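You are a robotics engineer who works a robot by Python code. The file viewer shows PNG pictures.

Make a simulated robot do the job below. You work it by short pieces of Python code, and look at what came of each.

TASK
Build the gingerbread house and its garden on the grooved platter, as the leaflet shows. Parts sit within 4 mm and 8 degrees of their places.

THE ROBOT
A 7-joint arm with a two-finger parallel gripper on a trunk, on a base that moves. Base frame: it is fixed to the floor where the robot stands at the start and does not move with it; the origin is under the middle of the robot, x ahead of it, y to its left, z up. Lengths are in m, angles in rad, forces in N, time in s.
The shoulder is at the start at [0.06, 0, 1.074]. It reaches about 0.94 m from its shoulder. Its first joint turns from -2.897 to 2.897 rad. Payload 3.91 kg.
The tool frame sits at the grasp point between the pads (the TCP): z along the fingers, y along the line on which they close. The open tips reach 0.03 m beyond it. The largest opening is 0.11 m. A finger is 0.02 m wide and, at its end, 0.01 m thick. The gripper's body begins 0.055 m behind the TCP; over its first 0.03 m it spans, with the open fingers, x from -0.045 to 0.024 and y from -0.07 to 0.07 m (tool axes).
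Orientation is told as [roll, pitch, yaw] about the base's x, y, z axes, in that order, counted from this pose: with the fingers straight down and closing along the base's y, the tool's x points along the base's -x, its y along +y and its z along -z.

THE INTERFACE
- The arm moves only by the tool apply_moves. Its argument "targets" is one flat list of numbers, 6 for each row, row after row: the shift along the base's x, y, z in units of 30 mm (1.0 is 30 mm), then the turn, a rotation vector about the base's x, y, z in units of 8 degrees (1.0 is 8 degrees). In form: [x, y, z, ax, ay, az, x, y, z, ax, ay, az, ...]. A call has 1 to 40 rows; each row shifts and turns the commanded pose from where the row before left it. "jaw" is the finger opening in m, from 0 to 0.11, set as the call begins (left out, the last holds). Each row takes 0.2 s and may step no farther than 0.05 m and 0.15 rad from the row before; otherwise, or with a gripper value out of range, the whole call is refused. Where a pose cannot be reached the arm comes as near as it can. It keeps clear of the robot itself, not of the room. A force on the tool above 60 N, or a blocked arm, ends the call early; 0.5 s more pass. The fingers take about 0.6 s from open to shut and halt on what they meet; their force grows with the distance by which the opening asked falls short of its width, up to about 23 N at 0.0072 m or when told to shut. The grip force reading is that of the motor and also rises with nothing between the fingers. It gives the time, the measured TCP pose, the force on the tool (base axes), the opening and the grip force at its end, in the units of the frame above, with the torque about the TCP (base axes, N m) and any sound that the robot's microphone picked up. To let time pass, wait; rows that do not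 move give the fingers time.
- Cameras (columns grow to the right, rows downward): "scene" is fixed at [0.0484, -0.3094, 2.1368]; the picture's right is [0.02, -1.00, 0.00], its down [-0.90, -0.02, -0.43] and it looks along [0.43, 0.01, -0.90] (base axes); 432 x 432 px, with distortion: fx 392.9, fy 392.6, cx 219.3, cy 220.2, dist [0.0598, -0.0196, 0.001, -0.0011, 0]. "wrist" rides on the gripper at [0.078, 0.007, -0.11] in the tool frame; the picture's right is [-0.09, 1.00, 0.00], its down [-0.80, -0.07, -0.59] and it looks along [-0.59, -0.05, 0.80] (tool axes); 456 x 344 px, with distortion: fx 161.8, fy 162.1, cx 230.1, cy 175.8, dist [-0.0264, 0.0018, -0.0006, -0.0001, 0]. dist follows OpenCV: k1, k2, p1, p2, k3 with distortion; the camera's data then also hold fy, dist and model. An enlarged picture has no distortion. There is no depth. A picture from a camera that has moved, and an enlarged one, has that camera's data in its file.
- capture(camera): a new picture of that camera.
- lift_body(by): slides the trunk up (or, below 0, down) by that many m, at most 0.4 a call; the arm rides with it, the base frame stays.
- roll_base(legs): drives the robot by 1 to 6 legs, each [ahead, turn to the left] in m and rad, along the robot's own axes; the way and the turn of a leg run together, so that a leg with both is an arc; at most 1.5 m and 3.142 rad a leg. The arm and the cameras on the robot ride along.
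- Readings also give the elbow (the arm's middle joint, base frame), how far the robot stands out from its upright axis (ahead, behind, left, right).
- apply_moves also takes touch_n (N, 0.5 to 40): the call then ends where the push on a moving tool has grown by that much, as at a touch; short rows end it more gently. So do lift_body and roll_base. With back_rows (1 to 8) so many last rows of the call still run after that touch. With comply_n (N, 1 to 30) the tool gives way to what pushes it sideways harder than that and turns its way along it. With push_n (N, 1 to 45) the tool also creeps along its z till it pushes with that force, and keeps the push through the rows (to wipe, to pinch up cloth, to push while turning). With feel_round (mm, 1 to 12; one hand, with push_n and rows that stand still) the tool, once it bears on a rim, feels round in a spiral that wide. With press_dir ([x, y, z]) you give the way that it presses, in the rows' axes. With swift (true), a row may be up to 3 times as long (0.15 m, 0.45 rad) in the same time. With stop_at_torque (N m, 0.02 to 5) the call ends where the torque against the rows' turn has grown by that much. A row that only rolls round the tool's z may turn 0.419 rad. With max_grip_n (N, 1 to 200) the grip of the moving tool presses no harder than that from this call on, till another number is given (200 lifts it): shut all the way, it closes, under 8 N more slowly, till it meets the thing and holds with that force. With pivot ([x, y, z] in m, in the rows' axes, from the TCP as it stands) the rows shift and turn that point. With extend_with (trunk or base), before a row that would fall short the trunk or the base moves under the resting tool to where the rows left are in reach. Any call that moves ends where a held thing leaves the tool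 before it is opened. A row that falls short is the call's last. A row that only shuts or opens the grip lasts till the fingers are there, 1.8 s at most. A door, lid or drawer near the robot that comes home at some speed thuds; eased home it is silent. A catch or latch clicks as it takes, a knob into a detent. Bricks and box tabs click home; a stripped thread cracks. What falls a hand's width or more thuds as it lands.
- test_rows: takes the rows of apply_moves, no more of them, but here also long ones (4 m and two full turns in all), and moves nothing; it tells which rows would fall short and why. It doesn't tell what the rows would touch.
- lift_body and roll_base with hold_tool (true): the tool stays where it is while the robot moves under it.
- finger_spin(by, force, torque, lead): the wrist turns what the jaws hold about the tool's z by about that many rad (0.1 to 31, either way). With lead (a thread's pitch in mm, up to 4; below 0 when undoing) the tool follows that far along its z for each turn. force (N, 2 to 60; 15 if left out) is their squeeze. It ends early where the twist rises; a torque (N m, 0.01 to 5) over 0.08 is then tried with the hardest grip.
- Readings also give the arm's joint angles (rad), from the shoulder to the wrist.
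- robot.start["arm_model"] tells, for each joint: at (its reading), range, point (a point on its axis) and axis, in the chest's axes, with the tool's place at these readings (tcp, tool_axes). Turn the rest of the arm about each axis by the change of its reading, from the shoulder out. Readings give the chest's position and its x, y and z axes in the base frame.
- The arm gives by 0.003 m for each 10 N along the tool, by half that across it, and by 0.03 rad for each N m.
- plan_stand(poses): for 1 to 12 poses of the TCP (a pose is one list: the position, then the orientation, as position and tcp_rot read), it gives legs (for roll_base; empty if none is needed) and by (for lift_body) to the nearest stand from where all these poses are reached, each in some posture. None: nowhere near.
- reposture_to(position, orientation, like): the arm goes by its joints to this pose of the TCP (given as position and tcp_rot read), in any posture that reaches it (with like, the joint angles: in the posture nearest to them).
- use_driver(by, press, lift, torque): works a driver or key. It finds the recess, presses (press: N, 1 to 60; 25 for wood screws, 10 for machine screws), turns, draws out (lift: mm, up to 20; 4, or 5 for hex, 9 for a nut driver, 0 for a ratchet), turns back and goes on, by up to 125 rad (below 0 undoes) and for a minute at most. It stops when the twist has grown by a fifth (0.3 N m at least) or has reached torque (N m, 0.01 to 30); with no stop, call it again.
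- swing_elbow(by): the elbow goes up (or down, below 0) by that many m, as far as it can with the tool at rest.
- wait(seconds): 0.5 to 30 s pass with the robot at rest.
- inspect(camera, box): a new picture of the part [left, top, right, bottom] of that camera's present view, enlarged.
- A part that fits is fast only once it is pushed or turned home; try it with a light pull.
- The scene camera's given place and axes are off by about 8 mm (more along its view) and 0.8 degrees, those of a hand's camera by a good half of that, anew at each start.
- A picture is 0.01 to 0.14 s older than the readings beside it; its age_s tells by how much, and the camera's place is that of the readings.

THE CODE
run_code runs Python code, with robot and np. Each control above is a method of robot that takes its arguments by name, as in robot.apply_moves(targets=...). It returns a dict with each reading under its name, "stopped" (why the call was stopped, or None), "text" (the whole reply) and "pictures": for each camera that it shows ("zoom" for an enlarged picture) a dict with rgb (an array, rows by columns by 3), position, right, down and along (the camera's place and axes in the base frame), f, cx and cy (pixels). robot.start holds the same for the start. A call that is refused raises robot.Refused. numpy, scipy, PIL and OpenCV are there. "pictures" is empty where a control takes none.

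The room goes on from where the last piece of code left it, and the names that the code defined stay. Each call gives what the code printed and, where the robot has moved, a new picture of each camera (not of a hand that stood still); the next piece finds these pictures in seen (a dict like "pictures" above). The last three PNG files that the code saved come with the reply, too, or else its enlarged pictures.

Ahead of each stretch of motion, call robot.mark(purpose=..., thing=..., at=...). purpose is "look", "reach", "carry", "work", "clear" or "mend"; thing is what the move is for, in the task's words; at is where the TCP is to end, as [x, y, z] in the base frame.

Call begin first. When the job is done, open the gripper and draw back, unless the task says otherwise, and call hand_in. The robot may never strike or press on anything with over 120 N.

Request:
begin()

```text
The code runs in /workdir/runs/start0.
time_s: 0.0
position: [-0.0718, -0.4011, 1.1145]
tcp_rot: [0.001, -0.001, -0.001]
contact_force: [1.4, -0.4, 0.0]
wrist_torque: [0.0, 0.02, 0.02]
width: 0.1097
finger_force: 0.0
joint angles: [1.257, 0.185, -0.709, 1.899, 0.134, 1.105, -2.016]
elbow: [0.0668, -0.1012, 1.4406]
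trunk travel left (down, up): [-0.519, 0.091]
robot x, y, heading: [0.0009, 0.0024, 0.0]
stands out: [0.25, 0.25, 0.258, 0.47]
chest position: [0.0006, -0.0011, 1.0742]
chest axes: [[1.0, 0.0, 0.0], [0.0, 1.0, 0.0001], [0.0, -0.0001, 1.0]]
at 0 s; pictures: scene, wrist
```

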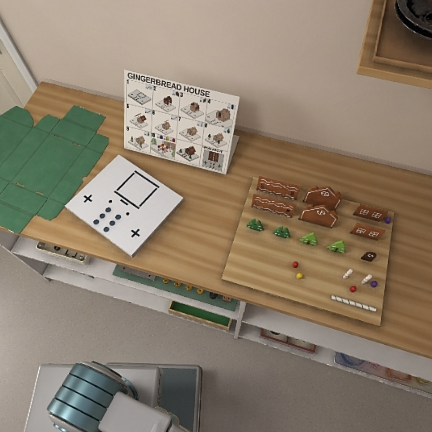

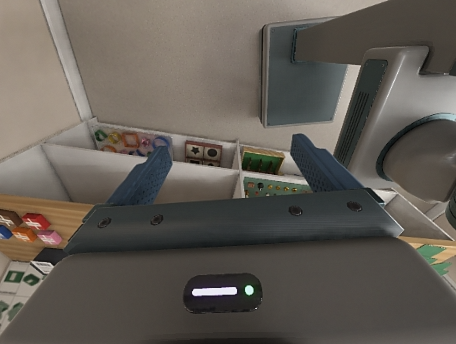

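```python
import numpy as np
from PIL import Image
print(robot.start.keys())
print(robot.start['arm_model'])
def zoom(cam, box, name=None, scale=1):
    r = robot.inspect(camera=cam, box=box)
    p = r['pictures']['zoom']
    if name:
        im = Image.fromarray(p['rgb'])
        if scale!=1: im = im.resize((im.width*scale, im.height*scale), Image.LANCZOS)
        im.save(name)
    return p
z1 = zoom('scene',[115,60,245,190],'leaf.png',2)
z2 = zoom('scene',[60,140,190,270],'plat.png',2)
z3 = zoom('scene',[220,160,400,340],'parts.png',2)
print({k:(v if k!='rgb' else v.shape) for k,v in z1.items()})
```

```text
dict_keys(['stopped', 'text', 'time_s', 'position', 'tcp_rot', 'contact_force', 'wrist_torque', 'width', 'finger_force', 'joint angles', 'elbow', 'trunk travel left (down, up)', 'robot x, y, heading', 'stands out', 'chest position', 'chest axes', 'pictures', 'arm_model'])
{'at': [1.25664, 0.185, -0.70791, 1.89944, 0.13369, 1.10392, -2.0162], 'range': [[-2.86234, 2.86234], [-1.46608, 2.05949], [-2.56563, 2.56563], [0.03491, 2.56563], [-2.86234, 2.86234], [-2.00713, 2.00713], [-3.00197, 3.00197]], 'point': [[0.06, 0.0, -0.1599], [0.06, 0.0001, 0.0001], [0.0665, -0.0199, 0.1121], [0.067, -0.1008, 0.3683], [0.0211, -0.2085, 0.3514], [-0.0706, -0.4003, 0.2445], [-0.0706, -0.4003, 0.1745]], 'axis': [[0.0, -0.0001, -1.0], [0.9511, 0.309, -0.0001], [0.0568, -0.1748, 0.983], [0.92, -0.3731, -0.1196], [-0.3853, -0.8059, -0.4495], [0.9023, -0.4311, -0.0005], [-0.0007, -0.0004, -1.0]], 'slides': [False, False, False, False, False, False, False], 'tcp': [-0.0707, -0.4004, 0.0395], 'tool_axes': [[-1.0, 0.0003, 0.0007], [0.0003, 1.0, -0.0004], [-0.0007, -0.0004, -1.0]]}
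{'position': array([ 0.0484, -0.3094,  2.1368]), 'right': array([ 0.0239, -0.9997,  0.    ]), 'down': array([-0.9038, -0.0216, -0.4274]), 'along': array([ 0.4273,  0.0102, -0.9041]), 'f': 1310.6, 'cx': 346.1, 'cy': 531.5, 'age_s': 0.084, 'rgb': (432, 432, 3)}
at 0 s; pictures: leaf.png, plat.png, parts.png
```

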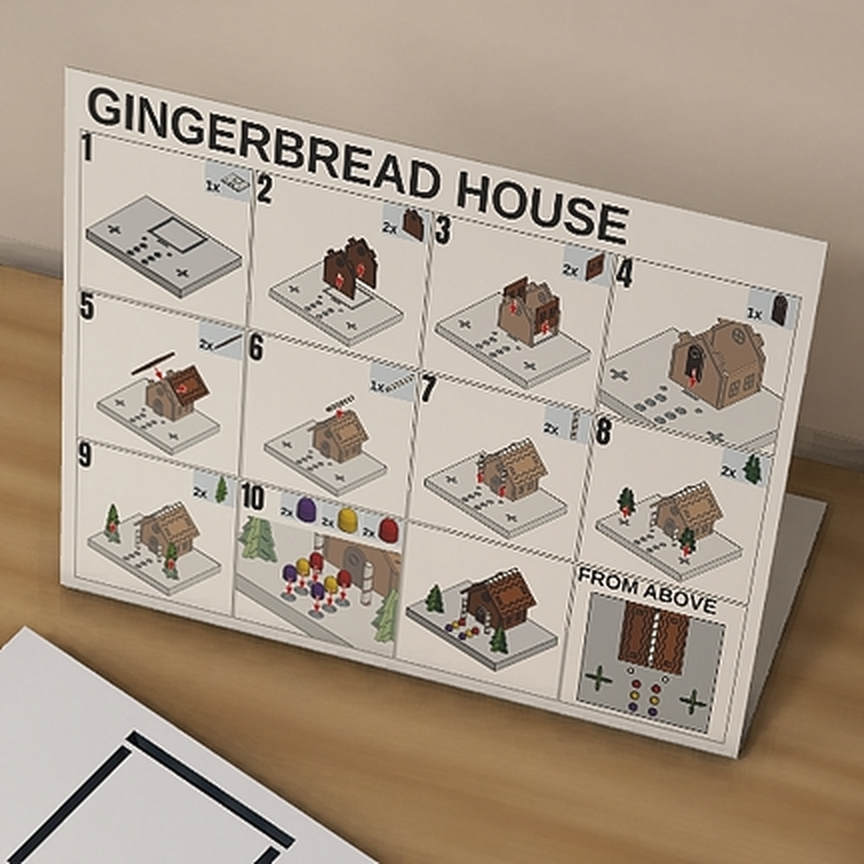

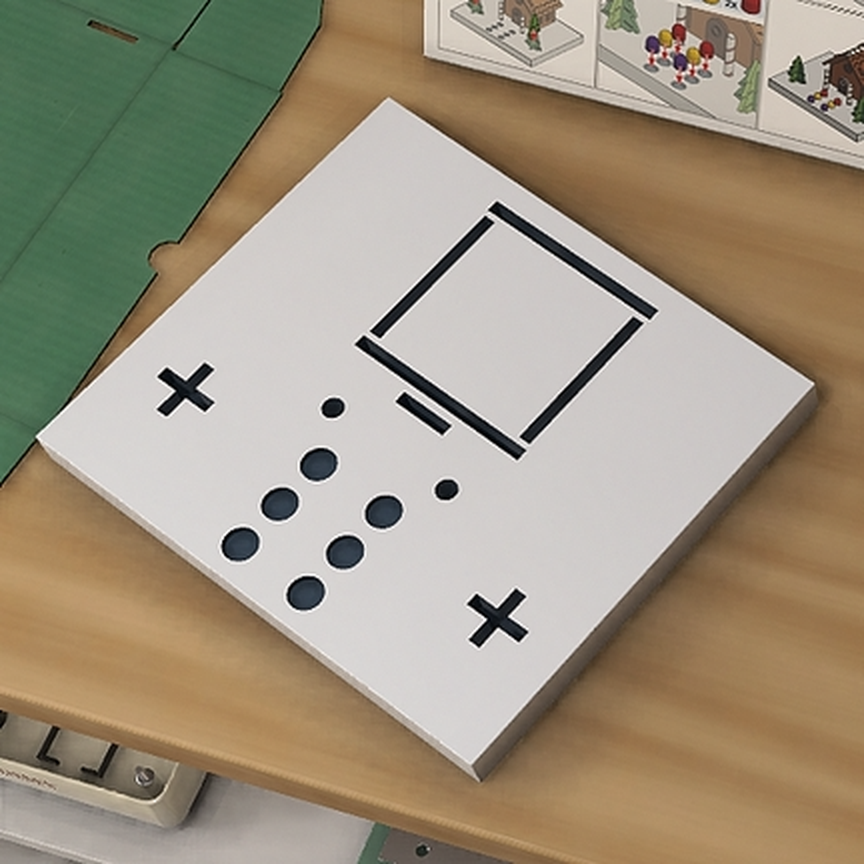

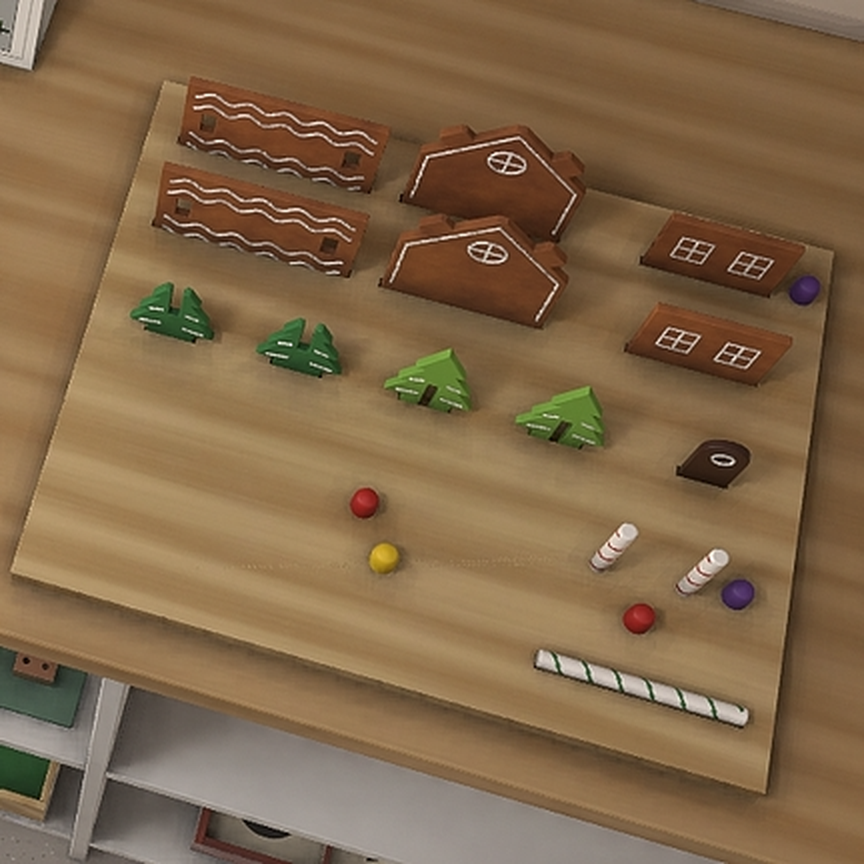

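```python
z = zoom('scene',[122,74,182,134],'a.png',2)
z = zoom('scene',[178,84,242,148],'b.png',2)
z = zoom('scene',[122,112,182,172],'c.png',2)
```

```text
at 0 s; pictures: a.png, b.png, c.png
```

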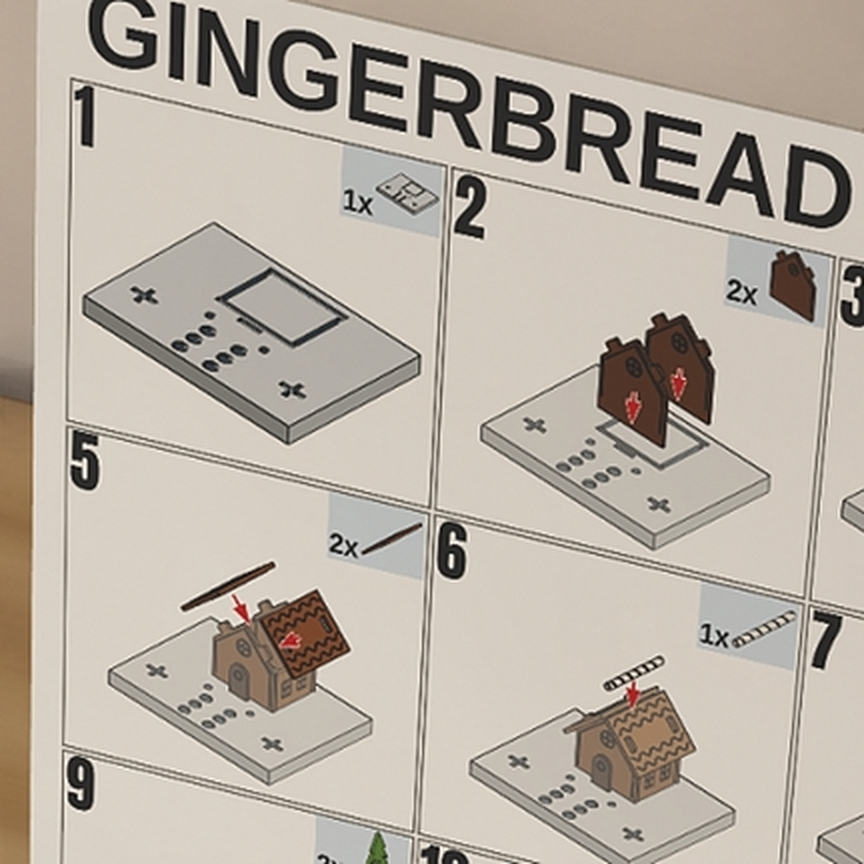

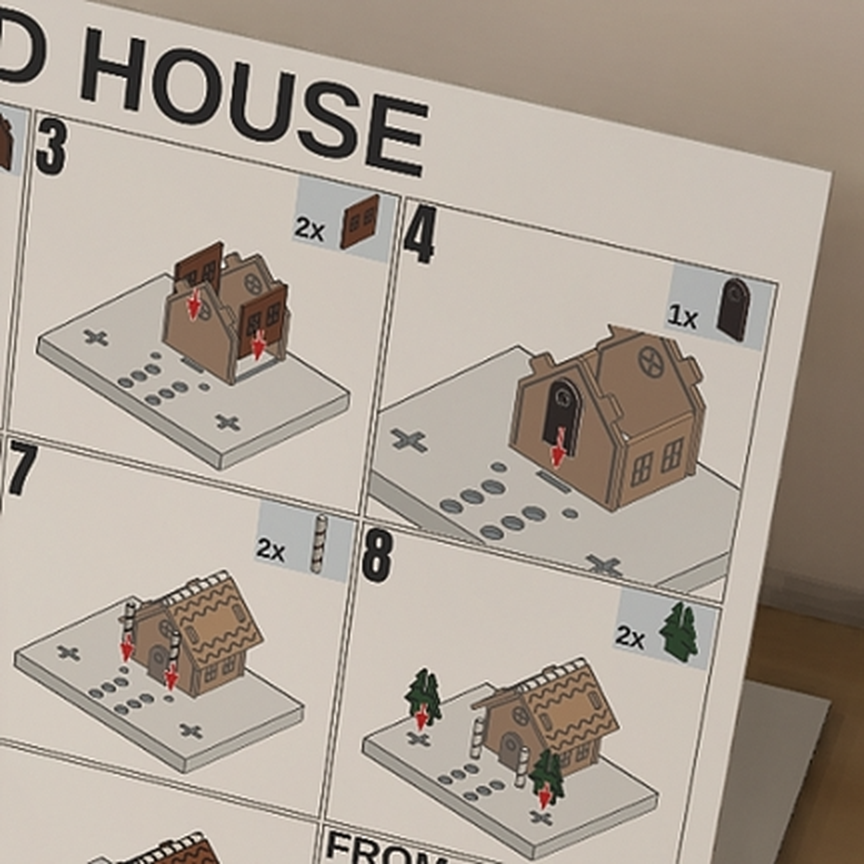

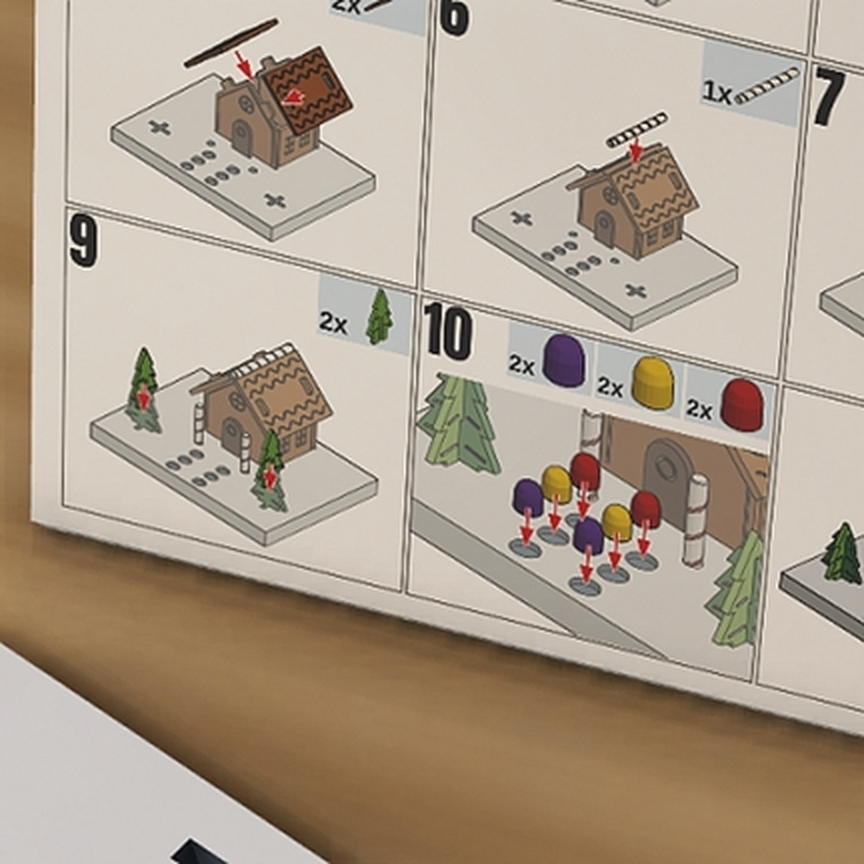

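```python
z = zoom('scene',[172,118,232,178],'a.png',2)
z = zoom('scene',[248,168,320,240],'b.png',2)
z = zoom('scene',[292,178,364,250],'c.png',2)
```

```text
at 0 s; pictures: a.png, b.png, c.png
```

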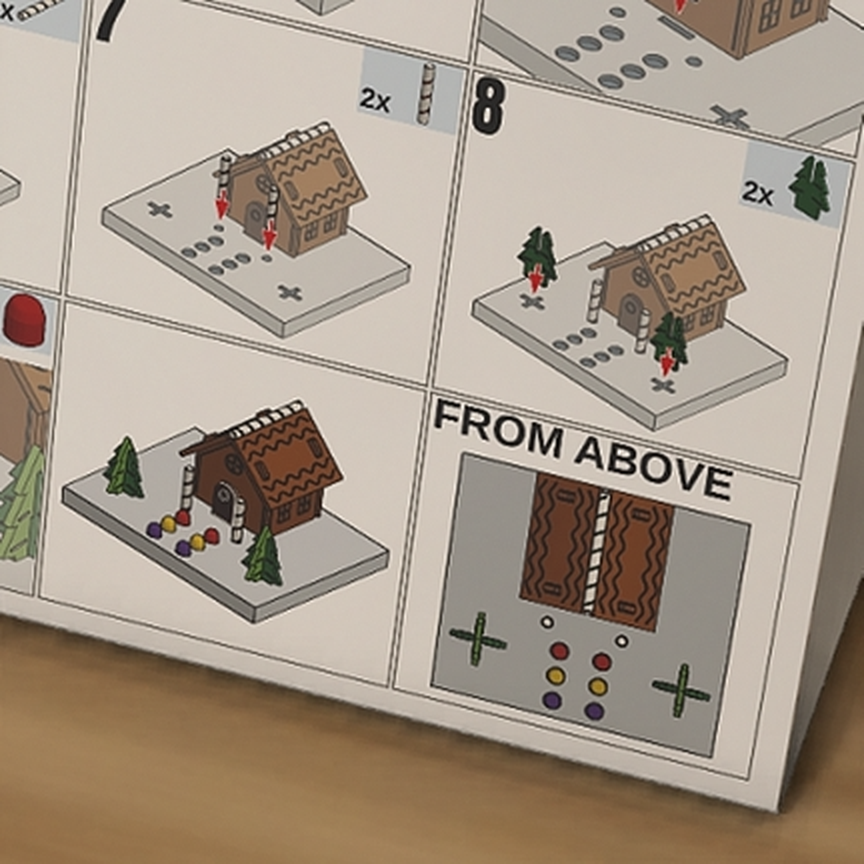

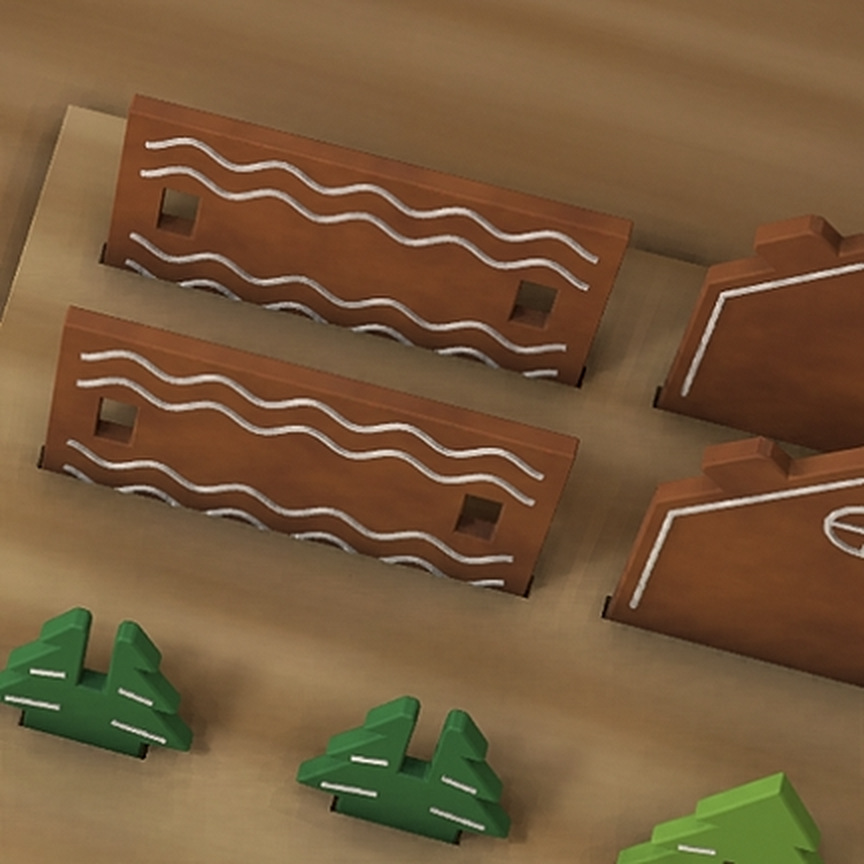

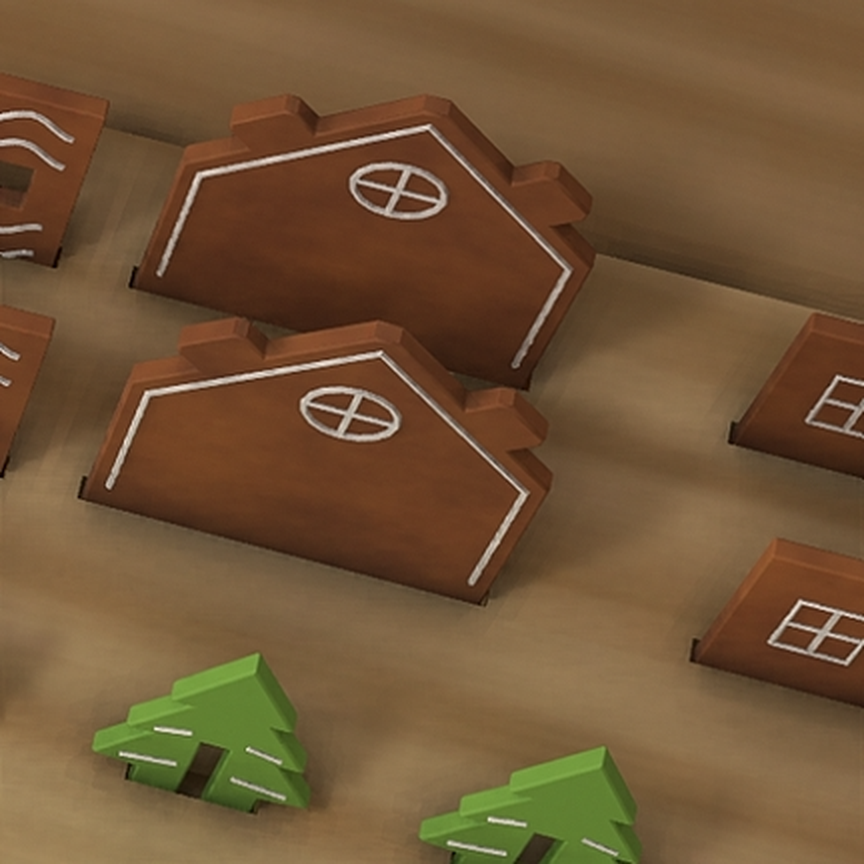

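```python
z = zoom('scene',[335,195,407,267],'a.png',2)
z = zoom('scene',[320,250,392,322],'b.png',2)
z = zoom('scene',[240,205,330,295],'c.png',2)
```

```text
at 0 s; pictures: a.png, b.png, c.png
```

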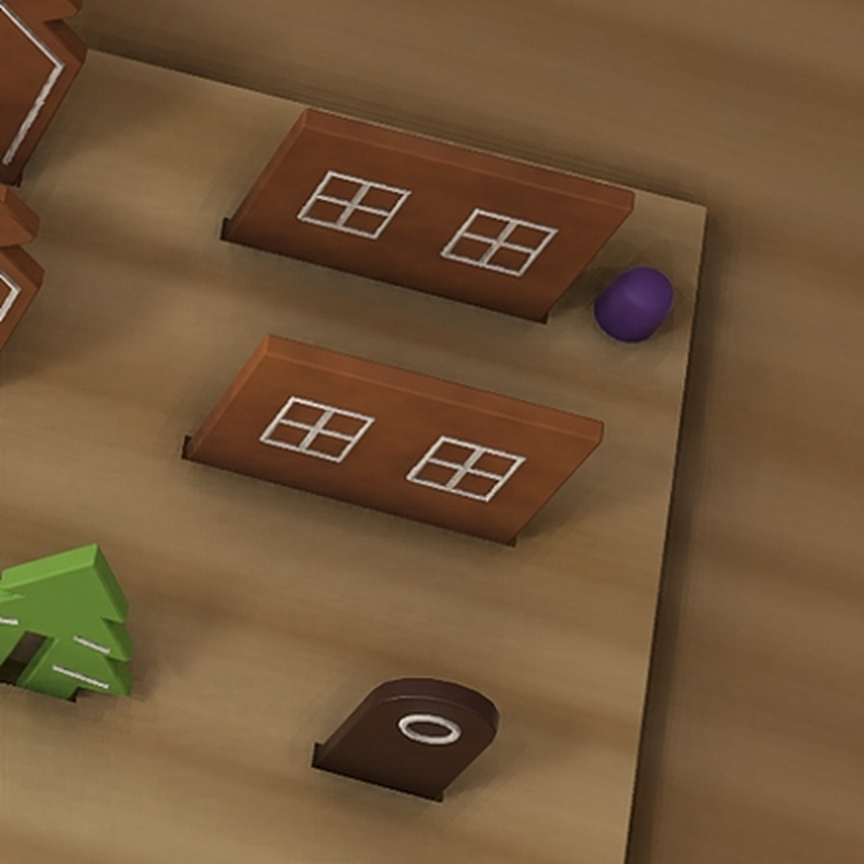

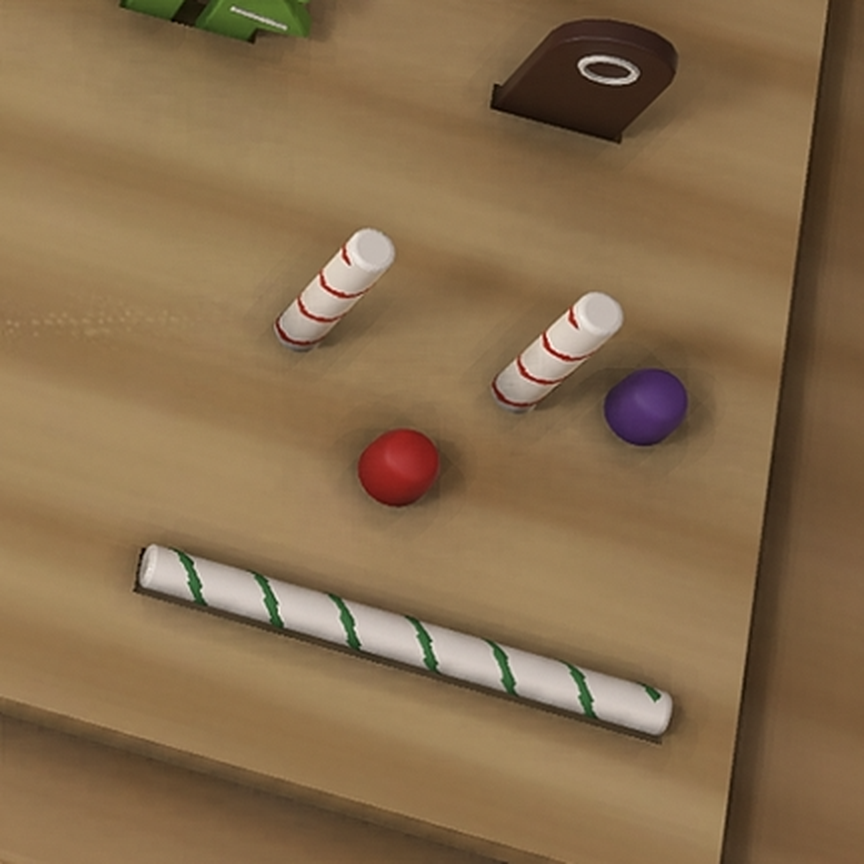

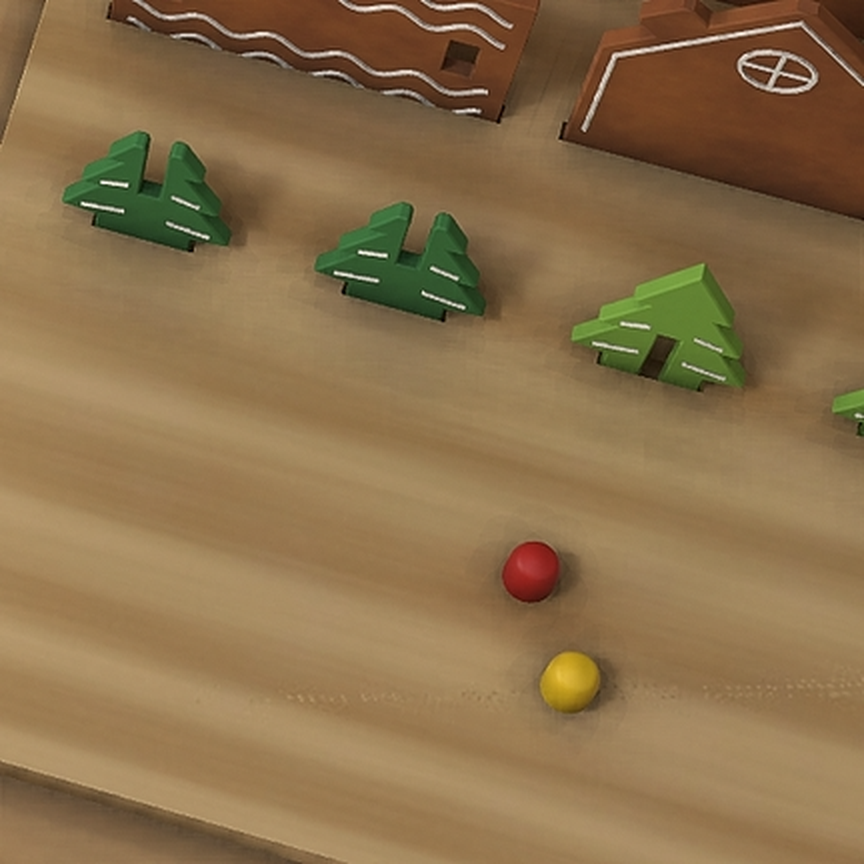

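```python
import cv2
S0 = robot.start['pictures']['scene']; W0 = robot.start['pictures']['wrist']
print({k:(v if k!='rgb' else v.shape) for k,v in S0.items()})
print({k:(v if k!='rgb' else v.shape) for k,v in W0.items()})
Image.fromarray(S0['rgb']).resize((1296,1296),Image.LANCZOS).save('a.png')
Image.fromarray(W0['rgb']).resize((1368,1032),Image.LANCZOS).save('b.png')
```

```text
{'position': array([ 0.0484, -0.3094,  2.1368]), 'right': array([ 0.0239, -0.9997,  0.    ]), 'down': array([-0.9038, -0.0216, -0.4274]), 'along': array([ 0.4273,  0.0102, -0.9041]), 'f': 392.9, 'cx': 219.3, 'cy': 220.2, 'fy': 392.6, 'dist': array([ 0.0598, -0.0196,  0.001 , -0.0011,  0.    ]), 'model': 'radial', 'age_s': 0.084, 'rgb': (432, 432, 3)}
{'position': array([-0.148 , -0.3921,  1.224 ]), 'right': array([0.0882, 0.9961, 0.    ]), 'down': array([ 0.8028, -0.0711,  0.592 ]), 'along': array([ 0.5897, -0.0521, -0.8059]), 'f': 161.8, 'cx': 230.1, 'cy': 175.8, 'fy': 162.1, 'dist': array([-0.0264,  0.0018, -0.0006, -0.0001,  0.    ]), 'model': 'radial', 'age_s': 0.098, 'rgb': (344, 456, 3)}
at 0 s; pictures: a.png, b.png
```

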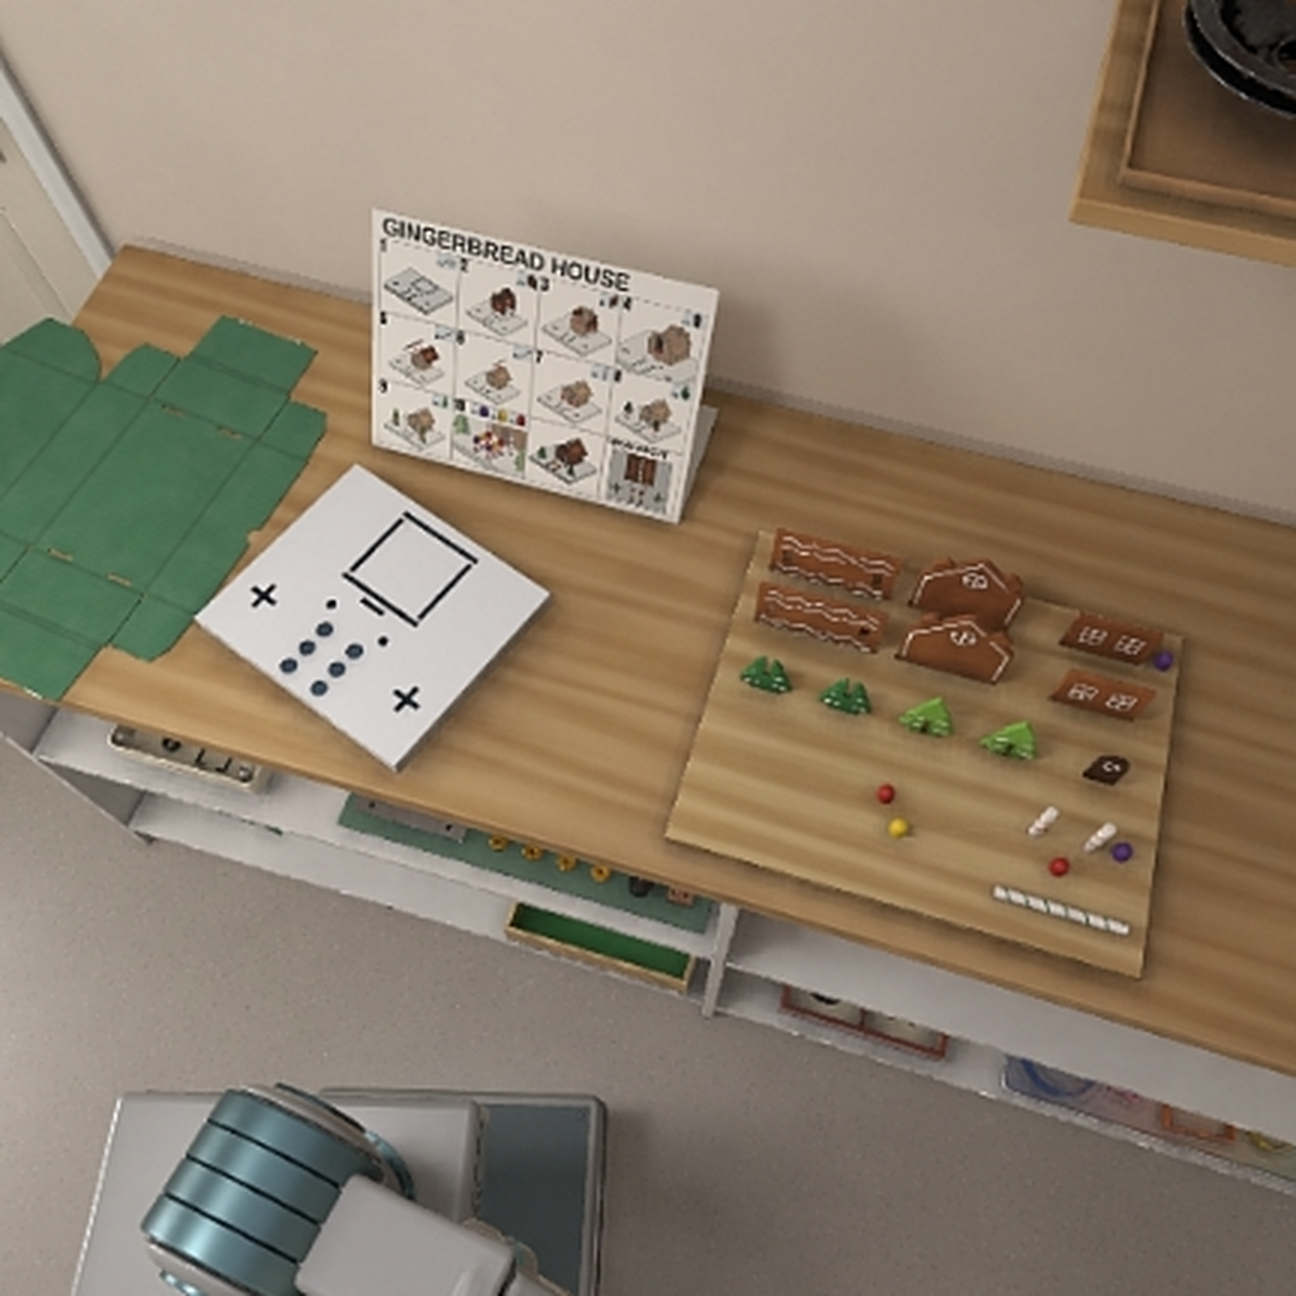

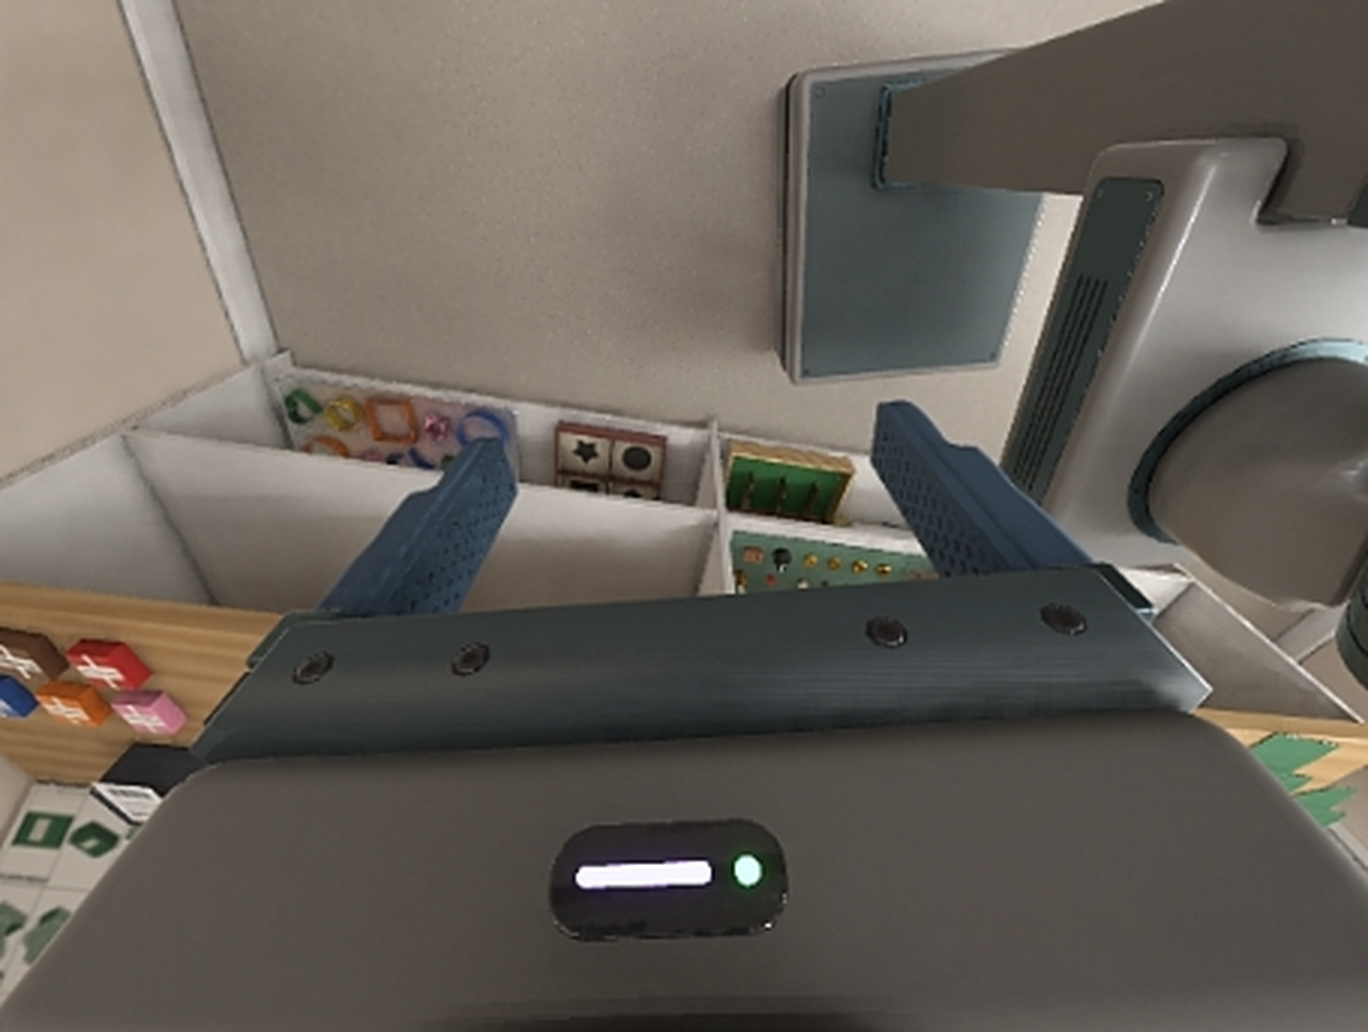

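```python
def ray(p, u, v):
    if 'dist' in p and p.get('dist') is not None:
        K = np.array([[p['f'],0,p['cx']],[0,p.get('fy',p['f']),p['cy']],[0,0,1.]])
        xy = cv2.undistortPoints(np.array([[[u,v]]],float),K,np.array(p['dist']))[0,0]
    else:
        xy = [(u-p['cx'])/p['f'],(v-p['cy'])/p.get('fy',p['f'])]
    d = np.array(p['along'])+xy[0]*np.array(p['right'])+xy[1]*np.array(p['down'])
    return np.array(p['position']), d/np.linalg.norm(d)
def onz(p,u,v,z):
    o,d = ray(p,u,v); return o+d*(z-o[2])/d[2]
def proj(p,X):
    X=np.atleast_2d(X)-np.array(p['position'])
    c=np.stack([X@p['right'],X@p['down'],X@p['along']],1)
    x=c[:,0]/c[:,2]; y=c[:,1]/c[:,2]
    if p.get('dist') is not None:
        k1,k2,p1,p2,k3=p['dist']; r2=x*x+y*y; s=1+k1*r2+k2*r2*r2+k3*r2**3
        x,y = x*s+2*p1*x*y+p2*(r2+2*x*x), y*s+p1*(r2+2*y*y)+2*p2*x*y
    return np.stack([p['f']*x+p['cx'], p.get('fy',p['f'])*y+p['cy']],1)
def tri(obs):
    A=np.zeros((3,3)); b=np.zeros(3)
    for o,d in obs:
        M=np.eye(3)-np.outer(d,d); A+=M; b+=M@o
    X=np.linalg.solve(A,b)
    return X,[np.linalg.norm(np.cross(X-o,d)) for o,d in obs]
s=lambda u,v:((u+.5)/3-.5,(v+.5)/3-.5)
np.set_printoptions(precision=4,suppress=True,linewidth=160)
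o1,d1=ray(S0,*s(60,700)); _,d2=ray(S0,*s(1290,1066))
n1=np.cross(d1,d2)
for uv in [(0,590),(280,620),(1210,716),(1360,726)]:
    o,d=ray(W0,*s(*uv)); t=((o1-o)@n1)/(d@n1); print(o+t*d)
# cabinet foot, etc
print(tri([ray(S0,*s(708,1016)),ray(W0,*s(713,420))]))
print(tri([ray(S0,*s(946,1040)),ray(W0,*s(558,430))]))
print(tri([ray(S0,*s(640,885)),ray(W0,*s(782,558))]))
print(tri([ray(S0,*s(58,699)),ray(W0,*s(1340,745))]))
```

```text
[ 0.1468 -1.2028  0.8456]
[ 0.2296 -0.9158  0.833 ]
[0.5863 0.3515 0.8097]
[0.6774 0.6677 0.796 ]
(array([ 0.3657, -0.3835,  0.0623]), [np.float64(0.0018016665220494197), np.float64(0.0018016665220494583)])
(array([ 0.3319, -0.7682,  0.118 ]), [np.float64(0.003545560978708715), np.float64(0.0035455609787086034)])
(array([ 0.4752, -0.2706,  0.4923]), [np.float64(0.0020357463044496115), np.float64(0.0020357463044495825)])
(array([0.5494, 0.4019, 0.8969]), [np.float64(0.03009917625769581), np.float64(0.030099176257695846)])
at 0 s; pictures: none, as the robot has not moved
```

```python
for n,uv,z in [('plat L',(194,618),.84),('plat F',(397,766),.84),('plat R',(550,593),.84),('plat B',(356,464),.84),
 ('board FL',(667,832),.84),('board FR',(1141,974),.84),('board BR',(1184,636),.84),('board BL',(758,531),.84),
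 ('gable near L',(896,656),.84),('gable near R',(998,684),.84),('roof nL',(755,619),.84),('roof nR',(876,652),.84),
 ('door',(1100,782),.84),('ridge',(1060,911),.84),('house c',(410,568),.84),('leaf L',(374,443),.82),('leaf R',(680,522),.82),
 ('wall0',(130,246),.82),('wall1',(1290,530),.82),('edge0',(60,700),.82),('edge1',(1290,1066),.82)]:
    print(n,onz(S0,*s(*uv),z))
# wall shelf
for z in [1.2,1.3,1.4,1.5,1.6]:
    print(z,onz(S0,*s(1070,220),z),onz(S0,*s(1296,265),z))
print(robot.start['text'])
```

```text
plat L [0.7071 0.2766 0.84  ]
plat F [0.5197 0.0066 0.84  ]
plat R [ 0.753  -0.1564  0.84  ]
plat B [0.9392 0.1098 0.84  ]
board FL [ 0.4471 -0.3091  0.84  ]
board FR [ 0.3042 -0.8194  0.84  ]
board BR [ 0.7114 -0.9333  0.84  ]
board BL [ 0.8498 -0.4175  0.84  ]
gable near L [ 0.6758 -0.5832  0.84  ]
gable near R [ 0.6414 -0.7028  0.84  ]
roof nL [ 0.7225 -0.4123  0.84  ]
roof nR [ 0.6806 -0.5592  0.84  ]
door [ 0.5201 -0.8068  0.84  ]
ridge [ 0.3691 -0.7424  0.84  ]
house c [0.7844 0.0218 0.84  ]
leaf L [0.9875 0.0966 0.82  ]
leaf R [ 0.8735 -0.3173  0.82  ]
wall0 [1.3214 0.4893 0.82  ]
wall1 [ 0.8778 -1.1014  0.82  ]
edge0 [0.603 0.422 0.82 ]
edge1 [ 0.2192 -0.9658  0.82  ]
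1.2 [ 1.0162 -0.7195  1.2   ] [ 0.9563 -0.9402  1.2   ]
1.3 [ 0.9129 -0.6757  1.3   ] [ 0.8594 -0.8729  1.3   ]
1.4 [ 0.8096 -0.6319  1.4   ] [ 0.7625 -0.8056  1.4   ]
1.5 [ 0.7063 -0.5881  1.5   ] [ 0.6656 -0.7382  1.5   ]
1.6 [ 0.603  -0.5444  1.6   ] [ 0.5686 -0.6709  1.6   ]
time_s: 0.0
position: [-0.0718, -0.4011, 1.1145]
tcp_rot: [0.001, -0.001, -0.001]
contact_force: [1.4, -0.4, 0.0]
wrist_torque: [0.0, 0.02, 0.02]
width: 0.1097
finger_force: 0.0
joint angles: [1.257, 0.185, -0.709, 1.899, 0.134, 1.105, -2.016]
elbow: [0.0668, -0.1012, 1.4406]
trunk travel left (down, up): [-0.519, 0.091]
robot x, y, heading: [0.0009, 0.0024, 0.0]
stands out: [0.25, 0.25, 0.258, 0.47]
chest position: [0.0006, -0.0011, 1.0742]
chest axes: [[1.0, 0.0, 0.0], [0.0, 1.0, 0.0001], [0.0, -0.0001, 1.0]]
at 0 s; pictures: none, as the robot has not moved
```

```python
SZ={}
for k,b in dict(roof=[244,166,316,238],gable=[288,176,360,248],wall=[335,195,407,267],post=[320,255,392,327],treeD=[236,205,308,277],treeL=[286,220,358,292],
   house=[100,156,172,228],garden=[72,180,144,252],platL=[56,170,128,242],platF=[100,192,172,264],platR=[122,162,194,234],platB=[84,144,156,216],
   bFL=[212,225,284,297],bFR=[330,262,402,334]).items():
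    SZ[k]=zoom('scene',b)
from scipy.spatial.transform import Rotation as Rot
AM=robot.start['arm_model']
q0=np.array(AM['at']); PT=np.array(AM['point']); AX=np.array(AM['axis']); AX/=np.linalg.norm(AX,axis=1)[:,None]; RG=np.array(AM['range'])
T0=np.array(AM['tcp']); R0=np.array(AM['tool_axes']).T
def fk(q,allp=False):
    R=np.eye(3); t=np.zeros(3); pts=[]; axs=[]
    for i in range(7):
        pts.append(R@PT[i]+t); axs.append(R@AX[i])
        Ri=Rot.from_rotvec(AX[i]*(q[i]-q0[i])).as_matrix()
        t=t+R@(PT[i]-Ri@PT[i]); R=R@Ri
    if allp: return R@T0+t,R@R0,np.array(pts),np.array(axs)
    return R@T0+t,R@R0
for q4 in [0.035,0.2,0.3,0.4,0.5,0.6,0.8]:
    q=q0.copy(); q[3]=q4; p,R,pts,axs=fk(q,True); print(q4,np.linalg.norm(pts[5]-pts[1]))
print(fk(np.zeros(7),True))
def show(p,name,scale=2,pts=None,crop=None):
    im=p['rgb'] if isinstance(p,dict) else p
    im=cv2.resize(im,None,fx=scale,fy=scale,interpolation=cv2.INTER_CUBIC)
    if pts is not None:
        for u,v in pts: cv2.circle(im,(int(round(((u+.5)*scale-.5)*8)),int(round(((v+.5)*scale-.5)*8))),16,(0,255,255),1,cv2.LINE_AA,3)
    Image.fromarray(im).save(name)
show(SZ['house'],'a.png'); show(SZ['garden'],'b.png'); show(SZ['bFL'],'c.png')
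```

```text
0.035 0.7312145155235236
0.2 0.7339148483686836
0.3 0.7331254619368724
0.4 0.7305066713855527
0.5 0.7260650550614675
0.6 0.7198117712991065
0.8 0.7019375664517371
(array([0.0599, 0.0002, 0.9351]), array([[ 1.    , -0.0001,  0.    ],
       [ 0.0001,  1.    ,  0.0002],
       [-0.    , -0.0002,  1.    ]]), array([[ 0.06  ,  0.    , -0.1599],
       [ 0.0599,  0.    ,  0.0001],
       [ 0.06  ,  0.0001,  0.1141],
       [ 0.0977,  0.0001,  0.3801],
       [ 0.0599,  0.0001,  0.4921],
       [ 0.0599,  0.0001,  0.7301],
       [ 0.0599,  0.0002,  0.8001]]), array([[ 0.    , -0.0001, -1.    ],
       [ 0.    ,  1.    , -0.0002],
       [-0.0001,  0.0001,  1.    ],
       [-0.    ,  1.    , -0.0002],
       [ 0.    ,  0.0001,  1.    ],
       [-0.0001,  1.    , -0.0001],
       [ 0.    ,  0.0002,  1.    ]]))
at 0 s; pictures: a.png, b.png, c.png
```

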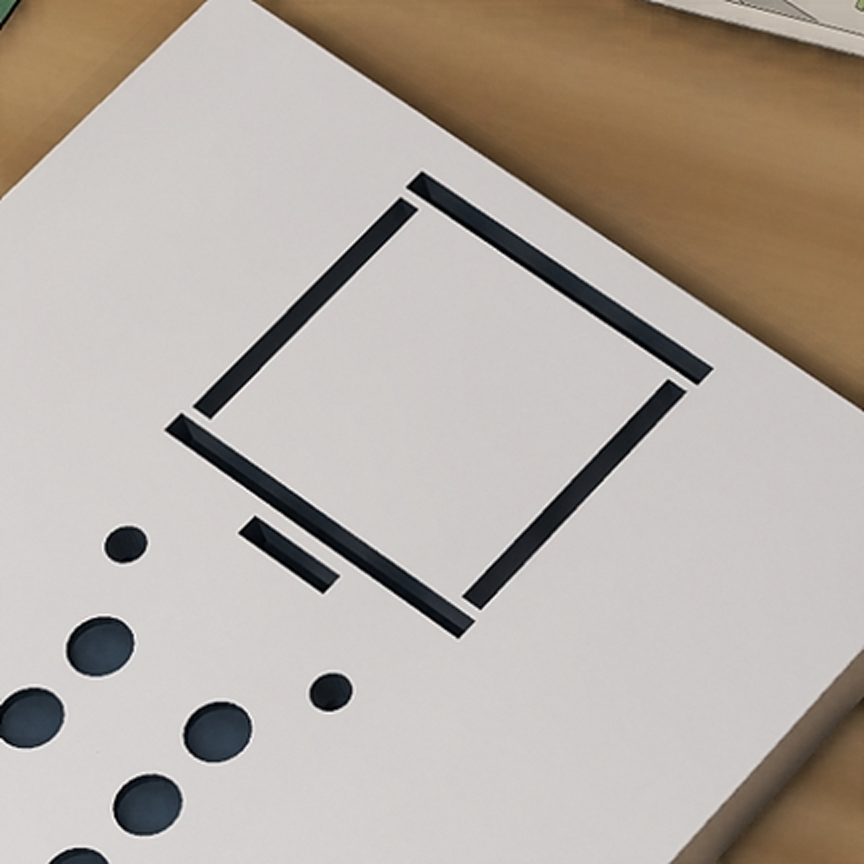

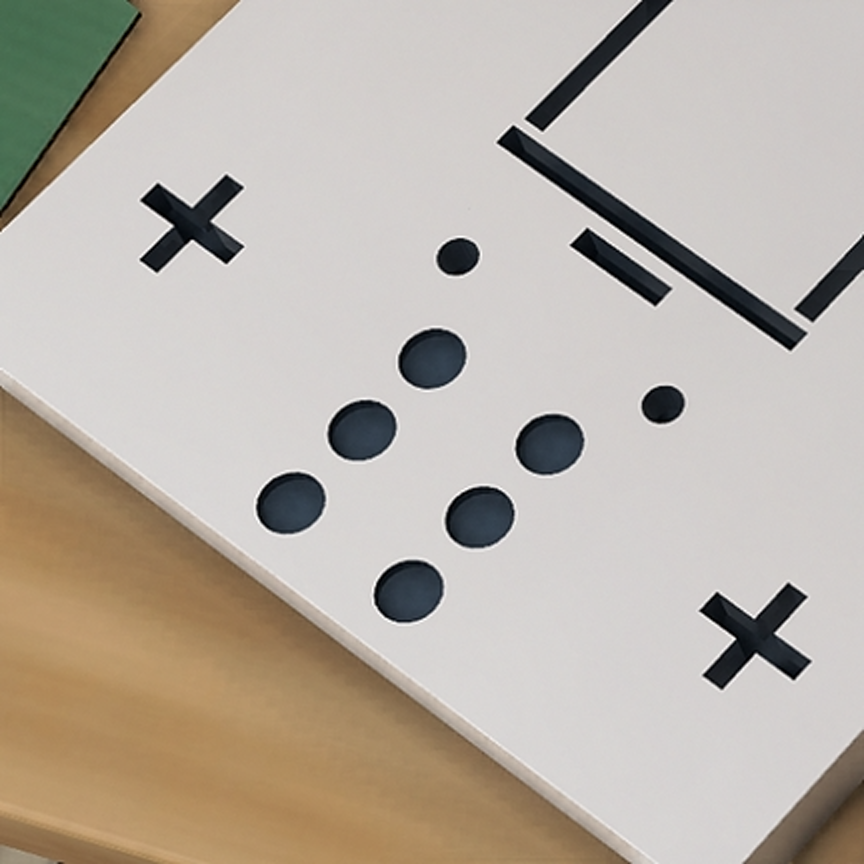

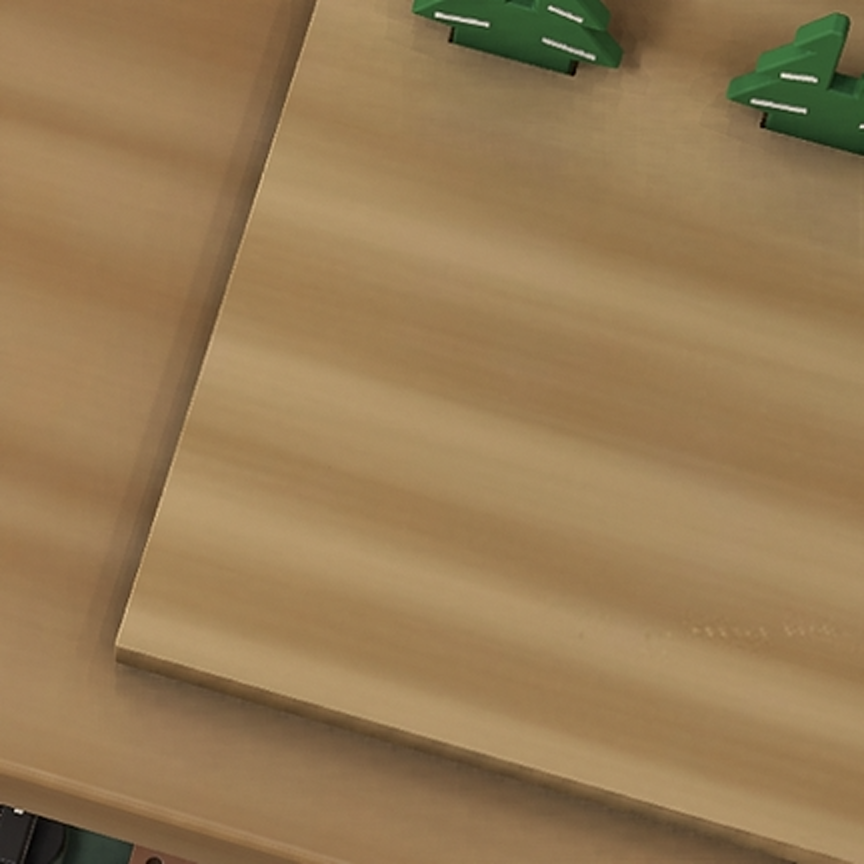

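```python
def rays(p,uv):
    uv=np.atleast_2d(np.array(uv,float))
    if p.get('dist') is not None:
        K = np.array([[p['f'],0,p['cx']],[0,p.get('fy',p['f']),p['cy']],[0,0,1.]])
        xy = cv2.undistortPoints(uv[:,None,:],K,np.array(p['dist']))[:,0]
    else: xy=(uv-[p['cx'],p['cy']])/p['f']
    d=np.array(p['along'])+xy[:,:1]*np.array(p['right'])+xy[:,1:]*np.array(p['down'])
    return np.array(p['position']),d/np.linalg.norm(d,axis=1)[:,None]
def onzs(p,uv,z):
    o,d=rays(p,uv); return o+d*((z-o[2])/d[:,2])[:,None]
def rectify(p,org,ex,ey,xr,yr,res=0.0002):
    xs=np.arange(xr[0],xr[1],res); ys=np.arange(yr[1],yr[0],-res)
    X,Y=np.meshgrid(xs,ys); P=np.array(org)+X[...,None]*np.array(ex)+Y[...,None]*np.array(ey)
    uv=proj(p,P.reshape(-1,3)).reshape(len(ys),len(xs),2).astype(np.float32)
    return cv2.remap(p['rgb'],uv[...,0],uv[...,1],cv2.INTER_CUBIC),xs,ys
def darkblobs(p,thr=125,up=4,amin=60):
    g=cv2.resize(p['rgb'][...,0].astype(np.float32),None,fx=up,fy=up,interpolation=cv2.INTER_LINEAR)
    m=(g<thr).astype(np.uint8)
    cs,_=cv2.findContours(m,cv2.RETR_EXTERNAL,cv2.CHAIN_APPROX_NONE)
    out=[]
    for c in cs:
        c=c[:,0]
        if cv2.contourArea(c)<amin*up*up or c.min()<2 or c[:,0].max()>m.shape[1]-3 or c[:,1].max()>m.shape[0]-3: continue
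        out.append((c+.5)/up-.5)
    return out
zp=0.84
for k in ['house','garden']:
    for c in darkblobs(SZ[k]):
        P=onzs(SZ[k],c,zp)[:,:2]
        r=cv2.minAreaRect((P*1000).astype(np.float32)); M=cv2.moments((P*1000).astype(np.float32))
        print(k,np.round([M['m10']/M['m00'],M['m01']/M['m00']],1),np.round(r[1],1),round(r[2],2),round(M['m00']))
show(SZ['roof'],'a.png'); show(SZ['gable'],'b.png'); show(SZ['treeL'],'c.png')
```

```text
house [640.6  92.7] [20.6 20.5] 46.9 331
house [665.6  74.8] [20.3 20.8] 1.37 331
house [679.9  41.9] [12.8 13.1] 1.37 131
house [693.9 114.8] [20.7 20.5] 46.86 331
house [729.4 111.9] [12.9 13.1] 32.65 131
house [727.1  60.8] [35.8  7.9] 54.81 275
house [737.9  53. ] [123.4   8. ] 54.75 950
house [750.9 -26. ] [ 8.  97.2] 54.37 750
house [816.4  66.4] [ 8.  97.2] 54.29 747
house [829.2 -12.5] [123.5   8. ] 54.78 950
garden [603.6   4.9] [31.8 32.2] 9.62 526
garden [615.7 110.6] [20.4 20.7] 1.37 331
garden [600.9 134.5] [91.1  3.3] 54.61 118
garden [640.7  92.7] [20.4 20.7] 1.37 332
garden [644.  150.6] [20.5 20.7] 49.7 331
garden [665.6  74.8] [20.5 20.6] 7.22 330
garden [669.  132.7] [20.4 20.7] 1.37 331
garden [679.9  41.9] [12.8 13. ] 1.37 131
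garden [693.9 114.8] [20.5 20.7] 53.82 332
garden [729.4 112. ] [13.  13.1] 32.54 132
garden [727.2  60.9] [35.9  7.9] 54.71 275
garden [739.2 196.6] [31.7 31.9] 9.53 520
garden [737.9  53. ] [123.5   8. ] 54.73 951
at 0 s; pictures: a.png, b.png, c.png
```

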